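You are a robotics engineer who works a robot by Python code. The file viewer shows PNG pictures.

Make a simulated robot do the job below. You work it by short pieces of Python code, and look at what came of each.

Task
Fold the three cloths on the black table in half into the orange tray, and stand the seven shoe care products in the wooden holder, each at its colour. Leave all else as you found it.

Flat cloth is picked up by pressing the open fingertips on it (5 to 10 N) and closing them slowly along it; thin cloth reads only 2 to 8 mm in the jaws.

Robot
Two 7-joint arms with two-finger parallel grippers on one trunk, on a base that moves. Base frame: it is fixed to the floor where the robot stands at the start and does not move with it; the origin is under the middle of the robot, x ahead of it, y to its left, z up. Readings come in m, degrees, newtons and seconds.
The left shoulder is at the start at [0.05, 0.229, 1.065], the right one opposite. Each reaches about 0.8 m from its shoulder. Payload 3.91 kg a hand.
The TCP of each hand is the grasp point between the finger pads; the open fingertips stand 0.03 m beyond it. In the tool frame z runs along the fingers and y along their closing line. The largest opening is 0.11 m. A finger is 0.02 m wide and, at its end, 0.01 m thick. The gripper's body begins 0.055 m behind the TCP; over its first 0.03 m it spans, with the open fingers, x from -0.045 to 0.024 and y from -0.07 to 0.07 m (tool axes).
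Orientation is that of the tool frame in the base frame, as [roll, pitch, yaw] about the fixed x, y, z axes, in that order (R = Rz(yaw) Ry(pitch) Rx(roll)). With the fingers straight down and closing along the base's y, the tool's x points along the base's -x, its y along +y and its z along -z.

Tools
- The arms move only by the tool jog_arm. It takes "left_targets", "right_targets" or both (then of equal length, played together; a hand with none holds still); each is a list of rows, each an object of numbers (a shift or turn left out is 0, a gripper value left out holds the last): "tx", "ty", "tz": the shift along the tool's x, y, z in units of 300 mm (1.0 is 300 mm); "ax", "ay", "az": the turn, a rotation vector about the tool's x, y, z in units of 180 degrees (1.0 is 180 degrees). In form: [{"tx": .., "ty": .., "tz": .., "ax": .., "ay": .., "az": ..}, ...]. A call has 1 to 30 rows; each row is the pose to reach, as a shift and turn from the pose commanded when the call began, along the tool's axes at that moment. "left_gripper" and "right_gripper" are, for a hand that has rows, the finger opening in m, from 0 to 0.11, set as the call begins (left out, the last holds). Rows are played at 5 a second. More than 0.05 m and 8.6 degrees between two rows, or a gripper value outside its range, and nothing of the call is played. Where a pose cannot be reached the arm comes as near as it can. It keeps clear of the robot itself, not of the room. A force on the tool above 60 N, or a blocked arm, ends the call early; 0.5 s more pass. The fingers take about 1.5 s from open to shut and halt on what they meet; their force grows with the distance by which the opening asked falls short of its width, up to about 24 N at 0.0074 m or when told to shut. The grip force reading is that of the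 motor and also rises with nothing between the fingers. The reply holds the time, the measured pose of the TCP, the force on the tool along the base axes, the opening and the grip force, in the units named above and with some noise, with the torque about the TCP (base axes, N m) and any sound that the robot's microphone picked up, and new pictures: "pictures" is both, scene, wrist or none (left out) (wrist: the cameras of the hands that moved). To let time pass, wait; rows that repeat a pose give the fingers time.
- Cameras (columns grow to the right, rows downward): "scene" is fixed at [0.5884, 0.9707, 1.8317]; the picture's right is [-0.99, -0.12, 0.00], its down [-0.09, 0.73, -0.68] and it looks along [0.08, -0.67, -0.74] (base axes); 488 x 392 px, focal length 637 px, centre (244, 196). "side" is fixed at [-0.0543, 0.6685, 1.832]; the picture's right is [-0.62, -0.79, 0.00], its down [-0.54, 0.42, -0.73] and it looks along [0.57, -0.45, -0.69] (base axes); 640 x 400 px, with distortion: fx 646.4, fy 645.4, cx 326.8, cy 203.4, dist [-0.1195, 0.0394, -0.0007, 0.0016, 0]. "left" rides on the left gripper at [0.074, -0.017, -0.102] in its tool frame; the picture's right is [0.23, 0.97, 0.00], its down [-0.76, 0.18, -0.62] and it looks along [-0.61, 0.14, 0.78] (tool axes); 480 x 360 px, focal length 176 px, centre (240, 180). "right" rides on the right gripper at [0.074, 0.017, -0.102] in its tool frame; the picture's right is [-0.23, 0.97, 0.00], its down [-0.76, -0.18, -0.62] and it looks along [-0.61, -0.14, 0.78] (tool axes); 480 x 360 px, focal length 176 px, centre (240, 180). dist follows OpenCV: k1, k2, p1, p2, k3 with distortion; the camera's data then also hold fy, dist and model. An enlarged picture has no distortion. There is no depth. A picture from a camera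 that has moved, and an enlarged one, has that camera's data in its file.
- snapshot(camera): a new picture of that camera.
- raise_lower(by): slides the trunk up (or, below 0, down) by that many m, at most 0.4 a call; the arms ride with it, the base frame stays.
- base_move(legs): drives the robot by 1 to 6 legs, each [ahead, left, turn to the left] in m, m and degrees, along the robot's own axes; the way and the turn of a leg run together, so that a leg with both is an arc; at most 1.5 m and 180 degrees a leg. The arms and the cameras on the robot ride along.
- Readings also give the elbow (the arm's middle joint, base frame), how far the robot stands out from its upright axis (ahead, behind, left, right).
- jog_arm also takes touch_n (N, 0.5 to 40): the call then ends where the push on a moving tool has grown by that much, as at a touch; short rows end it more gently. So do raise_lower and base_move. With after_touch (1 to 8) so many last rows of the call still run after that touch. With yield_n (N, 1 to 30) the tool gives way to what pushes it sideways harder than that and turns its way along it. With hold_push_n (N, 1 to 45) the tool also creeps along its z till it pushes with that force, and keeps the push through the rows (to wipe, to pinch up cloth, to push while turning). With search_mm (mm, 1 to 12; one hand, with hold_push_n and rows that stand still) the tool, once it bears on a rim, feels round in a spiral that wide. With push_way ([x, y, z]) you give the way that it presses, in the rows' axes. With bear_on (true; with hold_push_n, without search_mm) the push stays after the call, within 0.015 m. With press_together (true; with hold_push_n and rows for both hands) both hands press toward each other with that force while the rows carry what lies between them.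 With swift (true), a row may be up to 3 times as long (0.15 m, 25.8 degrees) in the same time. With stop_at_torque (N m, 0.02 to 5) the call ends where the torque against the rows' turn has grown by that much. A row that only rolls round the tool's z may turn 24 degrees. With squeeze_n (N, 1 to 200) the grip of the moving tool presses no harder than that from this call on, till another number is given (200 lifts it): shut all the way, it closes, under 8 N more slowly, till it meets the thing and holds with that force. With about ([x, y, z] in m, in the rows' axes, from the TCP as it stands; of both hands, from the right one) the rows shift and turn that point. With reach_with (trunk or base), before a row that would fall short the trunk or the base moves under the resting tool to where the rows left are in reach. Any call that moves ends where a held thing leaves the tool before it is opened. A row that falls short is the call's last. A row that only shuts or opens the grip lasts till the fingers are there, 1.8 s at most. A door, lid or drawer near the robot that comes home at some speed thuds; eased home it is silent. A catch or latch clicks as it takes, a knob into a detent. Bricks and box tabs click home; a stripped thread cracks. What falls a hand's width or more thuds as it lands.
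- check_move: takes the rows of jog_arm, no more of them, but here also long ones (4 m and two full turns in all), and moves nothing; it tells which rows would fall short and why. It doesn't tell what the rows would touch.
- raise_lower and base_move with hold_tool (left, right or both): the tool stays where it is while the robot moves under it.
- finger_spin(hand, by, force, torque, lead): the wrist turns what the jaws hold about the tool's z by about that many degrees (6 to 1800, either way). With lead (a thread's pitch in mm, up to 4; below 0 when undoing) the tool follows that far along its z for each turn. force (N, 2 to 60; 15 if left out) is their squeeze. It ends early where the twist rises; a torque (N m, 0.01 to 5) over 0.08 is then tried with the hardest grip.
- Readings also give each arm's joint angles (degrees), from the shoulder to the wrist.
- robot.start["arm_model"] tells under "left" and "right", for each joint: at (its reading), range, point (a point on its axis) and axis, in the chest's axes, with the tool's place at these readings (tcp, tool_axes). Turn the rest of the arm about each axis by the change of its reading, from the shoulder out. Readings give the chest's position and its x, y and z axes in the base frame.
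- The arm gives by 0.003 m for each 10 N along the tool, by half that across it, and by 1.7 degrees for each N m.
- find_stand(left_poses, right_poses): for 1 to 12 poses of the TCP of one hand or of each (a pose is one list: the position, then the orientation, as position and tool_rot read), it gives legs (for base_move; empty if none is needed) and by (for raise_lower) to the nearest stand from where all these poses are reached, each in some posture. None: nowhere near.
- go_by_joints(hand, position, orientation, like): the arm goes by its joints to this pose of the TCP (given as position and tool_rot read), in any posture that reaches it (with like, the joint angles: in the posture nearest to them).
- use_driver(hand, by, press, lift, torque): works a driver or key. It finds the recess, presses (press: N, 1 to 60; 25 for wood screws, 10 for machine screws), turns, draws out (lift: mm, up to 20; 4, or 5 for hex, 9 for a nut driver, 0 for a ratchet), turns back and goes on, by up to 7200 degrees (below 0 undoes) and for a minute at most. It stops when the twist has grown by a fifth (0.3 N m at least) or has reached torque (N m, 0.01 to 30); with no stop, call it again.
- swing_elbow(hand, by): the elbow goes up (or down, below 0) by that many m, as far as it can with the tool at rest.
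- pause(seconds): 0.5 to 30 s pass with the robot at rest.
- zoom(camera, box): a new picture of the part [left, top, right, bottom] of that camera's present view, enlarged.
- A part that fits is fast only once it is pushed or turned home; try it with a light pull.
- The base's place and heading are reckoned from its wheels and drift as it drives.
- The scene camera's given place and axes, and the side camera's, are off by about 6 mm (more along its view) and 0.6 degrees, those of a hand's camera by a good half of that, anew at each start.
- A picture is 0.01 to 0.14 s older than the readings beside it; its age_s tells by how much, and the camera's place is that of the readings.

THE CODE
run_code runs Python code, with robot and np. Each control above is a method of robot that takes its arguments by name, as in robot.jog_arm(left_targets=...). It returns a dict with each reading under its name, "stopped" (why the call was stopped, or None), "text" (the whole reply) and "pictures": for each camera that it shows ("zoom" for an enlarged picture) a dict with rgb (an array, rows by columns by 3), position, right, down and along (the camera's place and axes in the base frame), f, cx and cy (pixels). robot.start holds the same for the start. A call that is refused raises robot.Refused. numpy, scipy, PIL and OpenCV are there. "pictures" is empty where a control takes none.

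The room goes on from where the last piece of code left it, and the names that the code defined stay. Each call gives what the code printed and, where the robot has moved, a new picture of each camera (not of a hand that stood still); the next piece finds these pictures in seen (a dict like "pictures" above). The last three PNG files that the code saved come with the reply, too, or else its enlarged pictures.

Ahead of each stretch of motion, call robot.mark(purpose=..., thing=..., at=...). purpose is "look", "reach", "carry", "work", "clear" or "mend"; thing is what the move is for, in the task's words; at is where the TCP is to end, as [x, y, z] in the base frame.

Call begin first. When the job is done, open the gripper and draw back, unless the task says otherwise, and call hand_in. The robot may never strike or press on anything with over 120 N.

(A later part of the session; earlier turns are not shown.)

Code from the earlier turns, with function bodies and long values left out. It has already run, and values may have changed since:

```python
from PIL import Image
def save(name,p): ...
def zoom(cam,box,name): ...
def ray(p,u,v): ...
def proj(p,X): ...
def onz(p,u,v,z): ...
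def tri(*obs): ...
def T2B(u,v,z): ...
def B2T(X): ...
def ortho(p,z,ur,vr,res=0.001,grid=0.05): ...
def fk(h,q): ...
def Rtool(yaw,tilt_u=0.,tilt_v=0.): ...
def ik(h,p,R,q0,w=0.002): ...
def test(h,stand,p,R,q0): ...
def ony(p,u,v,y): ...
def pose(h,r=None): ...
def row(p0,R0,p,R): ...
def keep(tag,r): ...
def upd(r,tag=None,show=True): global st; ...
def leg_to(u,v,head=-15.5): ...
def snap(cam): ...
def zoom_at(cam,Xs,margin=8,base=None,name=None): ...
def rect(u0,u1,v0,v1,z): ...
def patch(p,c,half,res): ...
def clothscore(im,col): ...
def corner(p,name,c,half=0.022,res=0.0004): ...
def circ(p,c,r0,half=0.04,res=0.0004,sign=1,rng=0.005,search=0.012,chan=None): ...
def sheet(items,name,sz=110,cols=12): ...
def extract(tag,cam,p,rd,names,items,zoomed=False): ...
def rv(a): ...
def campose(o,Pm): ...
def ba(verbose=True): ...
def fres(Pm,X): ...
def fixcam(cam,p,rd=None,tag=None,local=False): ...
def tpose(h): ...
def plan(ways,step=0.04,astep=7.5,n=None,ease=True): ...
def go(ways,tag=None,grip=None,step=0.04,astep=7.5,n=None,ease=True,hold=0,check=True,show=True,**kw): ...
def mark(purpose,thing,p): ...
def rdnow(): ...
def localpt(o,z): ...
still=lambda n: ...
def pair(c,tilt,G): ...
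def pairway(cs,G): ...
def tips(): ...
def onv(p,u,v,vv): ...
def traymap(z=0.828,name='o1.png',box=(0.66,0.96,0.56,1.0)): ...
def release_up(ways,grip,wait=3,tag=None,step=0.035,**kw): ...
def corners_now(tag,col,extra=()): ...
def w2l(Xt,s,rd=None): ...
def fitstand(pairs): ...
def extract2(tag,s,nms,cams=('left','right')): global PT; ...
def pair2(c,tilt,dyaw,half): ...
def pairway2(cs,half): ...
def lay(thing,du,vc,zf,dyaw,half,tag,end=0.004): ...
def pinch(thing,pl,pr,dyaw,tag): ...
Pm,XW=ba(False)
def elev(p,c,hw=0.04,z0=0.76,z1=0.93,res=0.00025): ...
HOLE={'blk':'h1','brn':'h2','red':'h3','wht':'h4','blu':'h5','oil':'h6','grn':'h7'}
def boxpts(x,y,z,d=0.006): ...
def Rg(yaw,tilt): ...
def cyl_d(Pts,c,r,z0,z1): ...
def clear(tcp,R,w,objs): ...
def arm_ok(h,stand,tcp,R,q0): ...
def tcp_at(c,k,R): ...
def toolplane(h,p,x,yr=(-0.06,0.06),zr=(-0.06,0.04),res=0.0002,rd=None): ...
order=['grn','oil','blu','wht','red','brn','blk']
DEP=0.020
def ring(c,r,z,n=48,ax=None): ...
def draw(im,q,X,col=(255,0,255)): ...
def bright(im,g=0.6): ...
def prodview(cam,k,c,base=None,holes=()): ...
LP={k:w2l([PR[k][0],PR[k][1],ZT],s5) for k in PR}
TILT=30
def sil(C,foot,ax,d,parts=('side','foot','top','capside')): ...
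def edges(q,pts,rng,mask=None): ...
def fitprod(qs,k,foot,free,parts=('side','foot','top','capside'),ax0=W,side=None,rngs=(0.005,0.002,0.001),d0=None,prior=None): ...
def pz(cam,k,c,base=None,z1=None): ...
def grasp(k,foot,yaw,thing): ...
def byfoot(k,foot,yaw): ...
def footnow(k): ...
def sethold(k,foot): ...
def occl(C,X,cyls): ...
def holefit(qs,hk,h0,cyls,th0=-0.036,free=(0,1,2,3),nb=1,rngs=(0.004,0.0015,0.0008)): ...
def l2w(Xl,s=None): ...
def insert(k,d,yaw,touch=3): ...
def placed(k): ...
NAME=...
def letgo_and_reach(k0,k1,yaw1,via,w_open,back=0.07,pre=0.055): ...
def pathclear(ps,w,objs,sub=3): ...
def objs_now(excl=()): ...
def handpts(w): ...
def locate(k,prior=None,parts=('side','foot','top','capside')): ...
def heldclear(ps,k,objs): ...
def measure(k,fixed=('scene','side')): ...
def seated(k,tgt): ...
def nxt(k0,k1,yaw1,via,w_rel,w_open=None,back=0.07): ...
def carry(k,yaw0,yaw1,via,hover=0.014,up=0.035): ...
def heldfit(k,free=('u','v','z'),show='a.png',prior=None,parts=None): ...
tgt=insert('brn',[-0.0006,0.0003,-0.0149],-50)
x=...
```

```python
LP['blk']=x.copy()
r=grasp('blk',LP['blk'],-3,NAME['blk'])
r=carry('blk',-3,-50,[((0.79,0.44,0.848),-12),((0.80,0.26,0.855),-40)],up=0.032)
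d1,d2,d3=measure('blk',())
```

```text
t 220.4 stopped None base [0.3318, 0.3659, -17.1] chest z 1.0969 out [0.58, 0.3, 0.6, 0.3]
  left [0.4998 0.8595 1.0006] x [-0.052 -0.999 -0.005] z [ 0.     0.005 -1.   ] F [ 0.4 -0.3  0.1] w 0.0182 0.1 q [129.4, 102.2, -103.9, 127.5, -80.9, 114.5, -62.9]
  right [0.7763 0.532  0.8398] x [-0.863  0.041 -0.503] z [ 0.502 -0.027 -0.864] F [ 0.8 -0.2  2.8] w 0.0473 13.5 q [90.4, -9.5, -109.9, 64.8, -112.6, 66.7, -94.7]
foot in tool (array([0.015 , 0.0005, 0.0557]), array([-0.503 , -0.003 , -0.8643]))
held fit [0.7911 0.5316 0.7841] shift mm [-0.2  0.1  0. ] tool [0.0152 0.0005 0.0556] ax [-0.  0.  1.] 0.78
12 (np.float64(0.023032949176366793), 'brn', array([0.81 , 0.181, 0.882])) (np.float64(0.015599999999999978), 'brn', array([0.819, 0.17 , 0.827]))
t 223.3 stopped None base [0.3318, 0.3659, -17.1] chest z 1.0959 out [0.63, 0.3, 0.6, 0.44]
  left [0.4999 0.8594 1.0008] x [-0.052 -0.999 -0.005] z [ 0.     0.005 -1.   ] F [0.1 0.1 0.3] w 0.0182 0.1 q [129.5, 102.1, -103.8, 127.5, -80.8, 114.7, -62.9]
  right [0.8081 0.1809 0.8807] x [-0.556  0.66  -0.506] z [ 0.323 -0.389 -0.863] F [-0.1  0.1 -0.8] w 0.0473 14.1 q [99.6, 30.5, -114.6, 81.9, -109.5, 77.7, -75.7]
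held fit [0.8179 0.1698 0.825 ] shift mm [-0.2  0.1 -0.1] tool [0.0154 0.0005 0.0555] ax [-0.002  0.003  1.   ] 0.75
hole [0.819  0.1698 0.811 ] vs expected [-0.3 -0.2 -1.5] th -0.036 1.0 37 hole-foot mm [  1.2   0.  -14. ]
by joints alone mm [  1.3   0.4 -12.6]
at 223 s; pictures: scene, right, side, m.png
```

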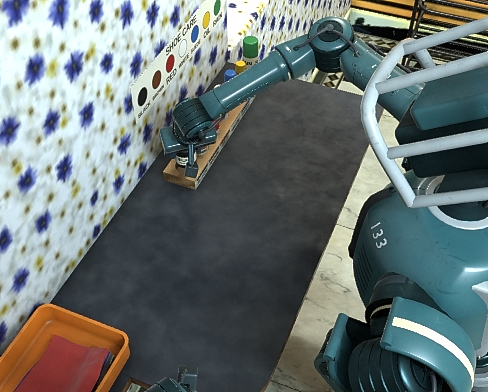

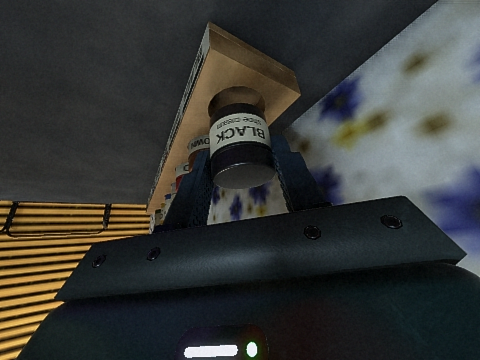

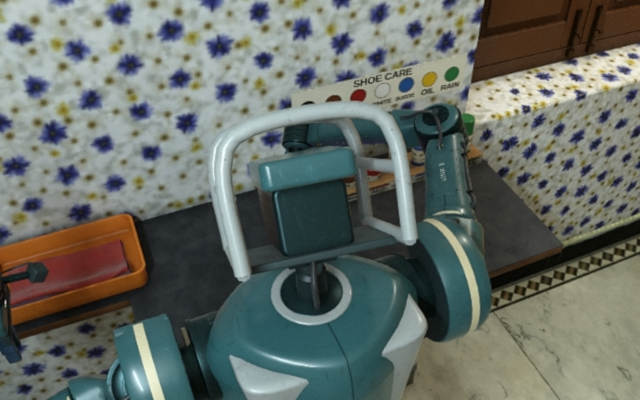

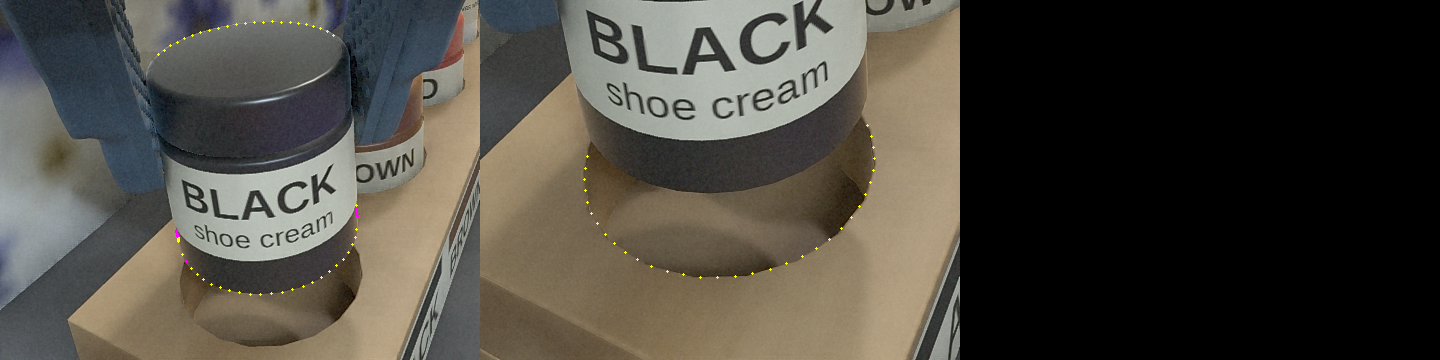

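```python
tgt=insert('blk',[0.0007,0.0005,-0.0131],-50)
if seated('blk',tgt):
    placed('blk');p,Rm=tpose('right')
    way=[(p-0.03*Rm[:,2],Rm),(p-0.07*Rm[:,2],Rm),((0.63,0.21,0.99),Rg(-30,TILT))]
    rows,ps=plan({'right':way},0.03);a=pathclear([tpose('right')]+ps['right'],0.062,objs_now());print(a);assert a[0]>0.003
    mark('clear',NAME['blk'],way[-1][0])
    r=release_up({'right':way},0.062,step=0.03,tag='end',pictures='both')
    p=zoom_at('right',rect(0.78,0.86,-0.24,0.21,0.785)+rect(0.78,0.86,-0.24,0.21,0.91),4);Image.fromarray(bright(p['rgb'],0.8)[::-1,::-1]).save('a.png')
    p=zoom_at('scene',rect(0.78,0.87,-0.23,0.23,0.785)+rect(0.78,0.87,-0.23,0.23,0.91),4);save('b.png',p)
    p=zoom_at('side',rect(0.71,0.91,0.63,0.95,0.785)+rect(0.71,0.91,0.63,0.95,0.83),4);save('c.png',p)
```

```text
t 225.6 stopped stopped in row 8 (right hand): the force on the tool changed by as much as was asked; the commanded pose now lies on the row's line, as far along as the tool got base [0.3318, 0.3659, -17.1] chest z 1.0959 out [0.64, 0.3, 0.6, 0.44]
  left [0.4999 0.8595 1.0005] x [-0.052 -0.999 -0.005] z [-0.001  0.005 -1.   ] F [0.1 0.3 0.3] w 0.0182 0.1 q [129.5, 102.1, -103.8, 127.5, -80.8, 114.7, -62.9]
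  right [0.81   0.1814 0.848 ] x [-0.557  0.663 -0.5  ] z [ 0.321 -0.383 -0.866] F [ 0.1 -0.1  0.1] w 0.0473 13.5 q [96.0, 29.6, -115.3, 79.9, -111.4, 74.8, -74.5]
foot [0.8198 0.1705 0.7923] below the rim mm 19.7 off mm [1.  0.3] torque [-0.0343  0.0113 -0.01  ]
(np.float64(0.006179424922672292), 'blk', array([0.807, 0.185, 0.856]))
t 229.0 stopped None base [0.3318, 0.3659, -17.1] chest z 1.0954 out [0.45, 0.3, 0.6, 0.52]
  left [0.5    0.8596 1.0006] x [-0.051 -0.999 -0.005] z [ 0.     0.005 -1.   ] F [ 0.  -0.1 -0.1] w 0.0182 0.0 q [129.6, 102.0, -103.7, 127.4, -80.7, 114.8, -62.8]
  right [0.6293 0.2106 0.9907] x [-0.749  0.433 -0.502] z [ 0.432 -0.255 -0.865] F [0.4 0.2 0.1] w 0.0622 0.0 q [118.6, 50.8, -108.2, 130.4, -102.7, 90.3, -74.2]
at 229 s; pictures: scene, right, side, a.png, b.png, c.png
```

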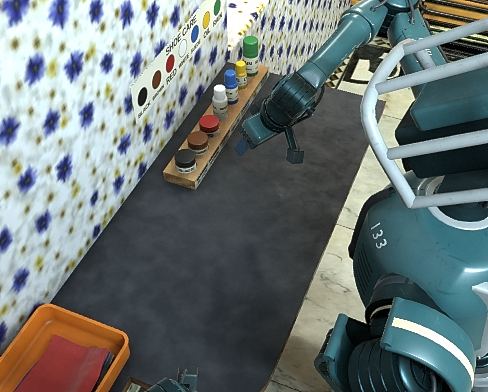

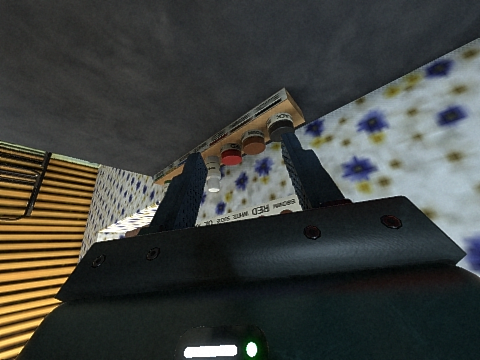

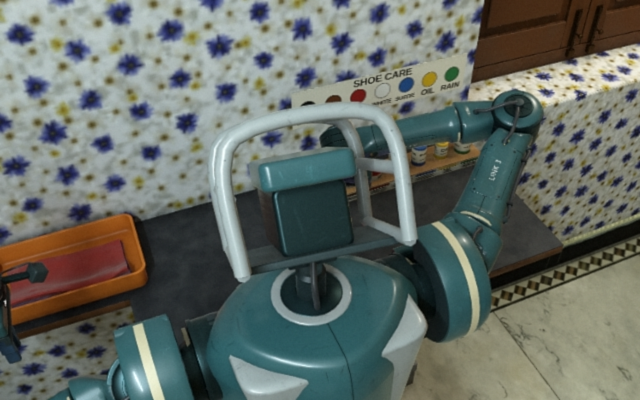

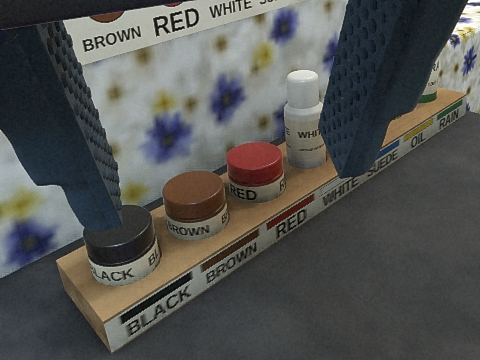

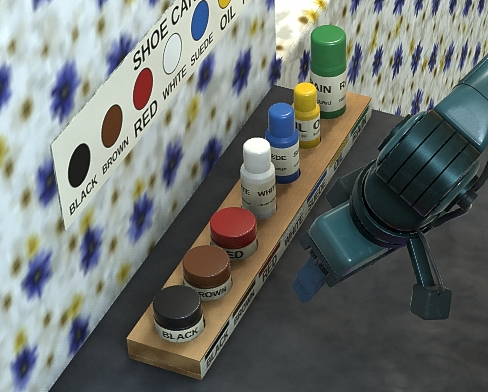

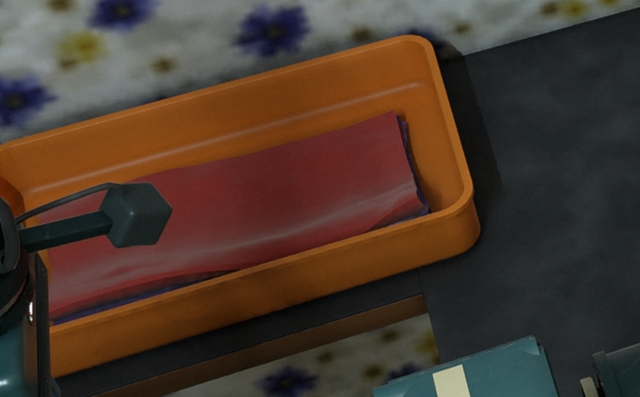

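```python
for k in order:
    hw=B2T(XW[HOLE[k]]);c=hw-[0,0,DEP]
    x,ax,ims,g=fitprod([pz('scene',k,c)],k,c,('u','v'),parts=('top','capside'),rngs=(0.003,0.0015,0.001))
    print(k,'top off the hole axis, mm',((x[:2]-c[:2])*1000).round(1),round(g,2))
pa=zoom_at('scene',rect(0.73,0.89,0.65,0.83,0.80));pb=zoom_at('side',rect(0.73,0.89,0.65,0.80,0.80));pl=zoom_at('left',rect(0.74,0.89,0.80,0.91,0.80),4)
save('a.png',pa);save('b.png',pb)
Image.fromarray(np.hstack([ortho(fixcam('scene',pa),0.805,(0.70,0.92),(0.62,0.96),0.0006,0.02),ortho(fixcam('left',pl,local=True),0.805,(0.70,0.92),(0.62,0.96),0.0006,0.02)])).save('c.png')
```

```text
grn top off the hole axis, mm [-0.4 -1. ] 0.92
oil top off the hole axis, mm [ 0.8 -0.9] 0.86
blu top off the hole axis, mm [ 1.2 -1.6] 1.0
wht top off the hole axis, mm [ 0.5 -0.3] 1.0
red top off the hole axis, mm [ 0.3 -0.4] 0.92
brn top off the hole axis, mm [ 0.2 -0.4] 0.94
blk top off the hole axis, mm [1.2 0.2] 0.67
at 229 s; pictures: a.png, b.png, c.png
```

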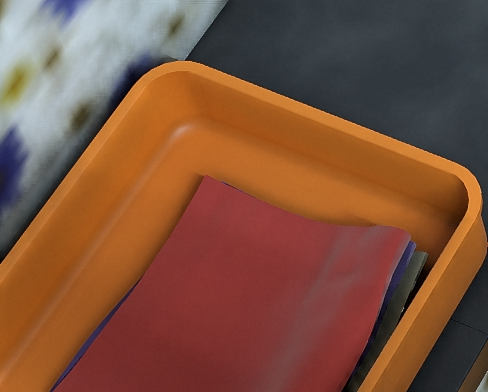

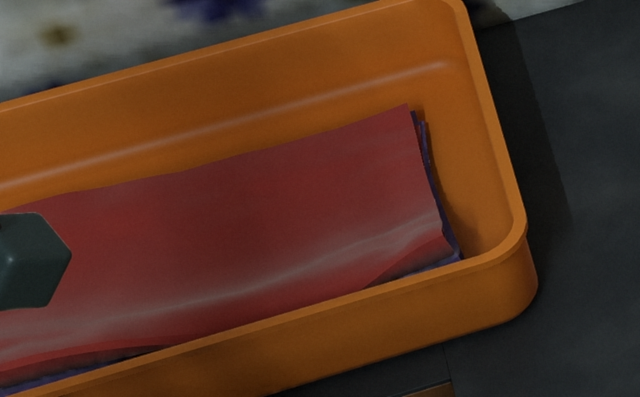

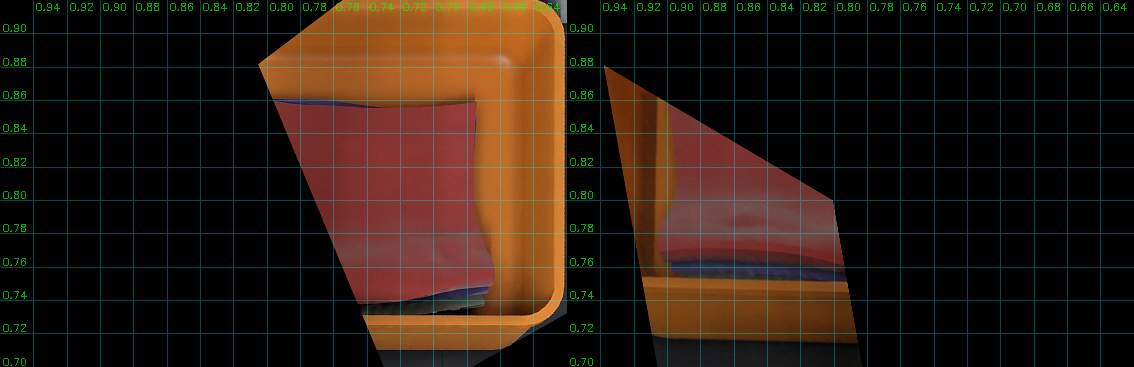

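```python
mark('clear','hands',tpose('right')[0])
r=upd(robot.jog_arm(left_targets=still(1),right_targets=still(1),left_gripper=0.11,right_gripper=0.11,squeeze_n=200))
```

```text
t 230.3 stopped None base [0.3318, 0.3659, -17.1] chest z 1.0954 out [0.46, 0.3, 0.6, 0.52]
  left [0.5    0.8595 1.0007] x [-0.052 -0.999 -0.005] z [ 0.     0.005 -1.   ] F [-0.1  0.2  0. ] w 0.11 0.1 q [129.6, 102.0, -103.7, 127.4, -80.7, 114.8, -62.8]
  right [0.6294 0.2107 0.9899] x [-0.749  0.433 -0.502] z [ 0.432 -0.255 -0.865] F [0.6 0.4 0.1] w 0.1095 0.2 q [118.5, 50.8, -108.3, 130.4, -102.8, 90.2, -74.1]
at 230 s; pictures: scene, right, left, side
```

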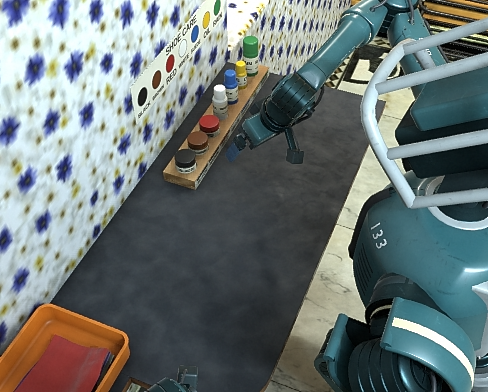

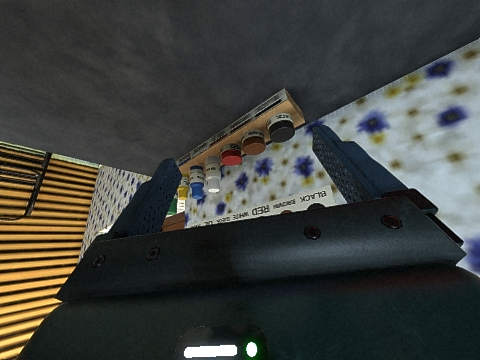

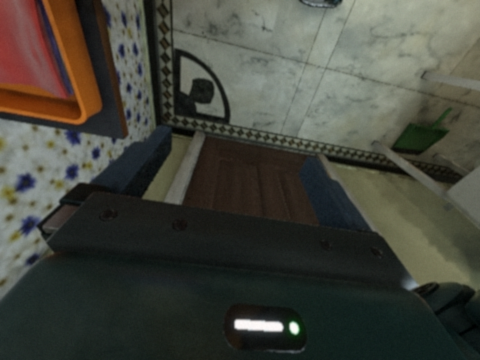

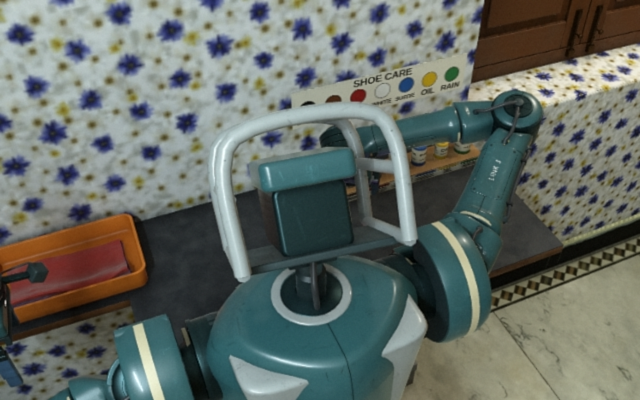

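Request:
hand_in()

```text
Handed in.
```

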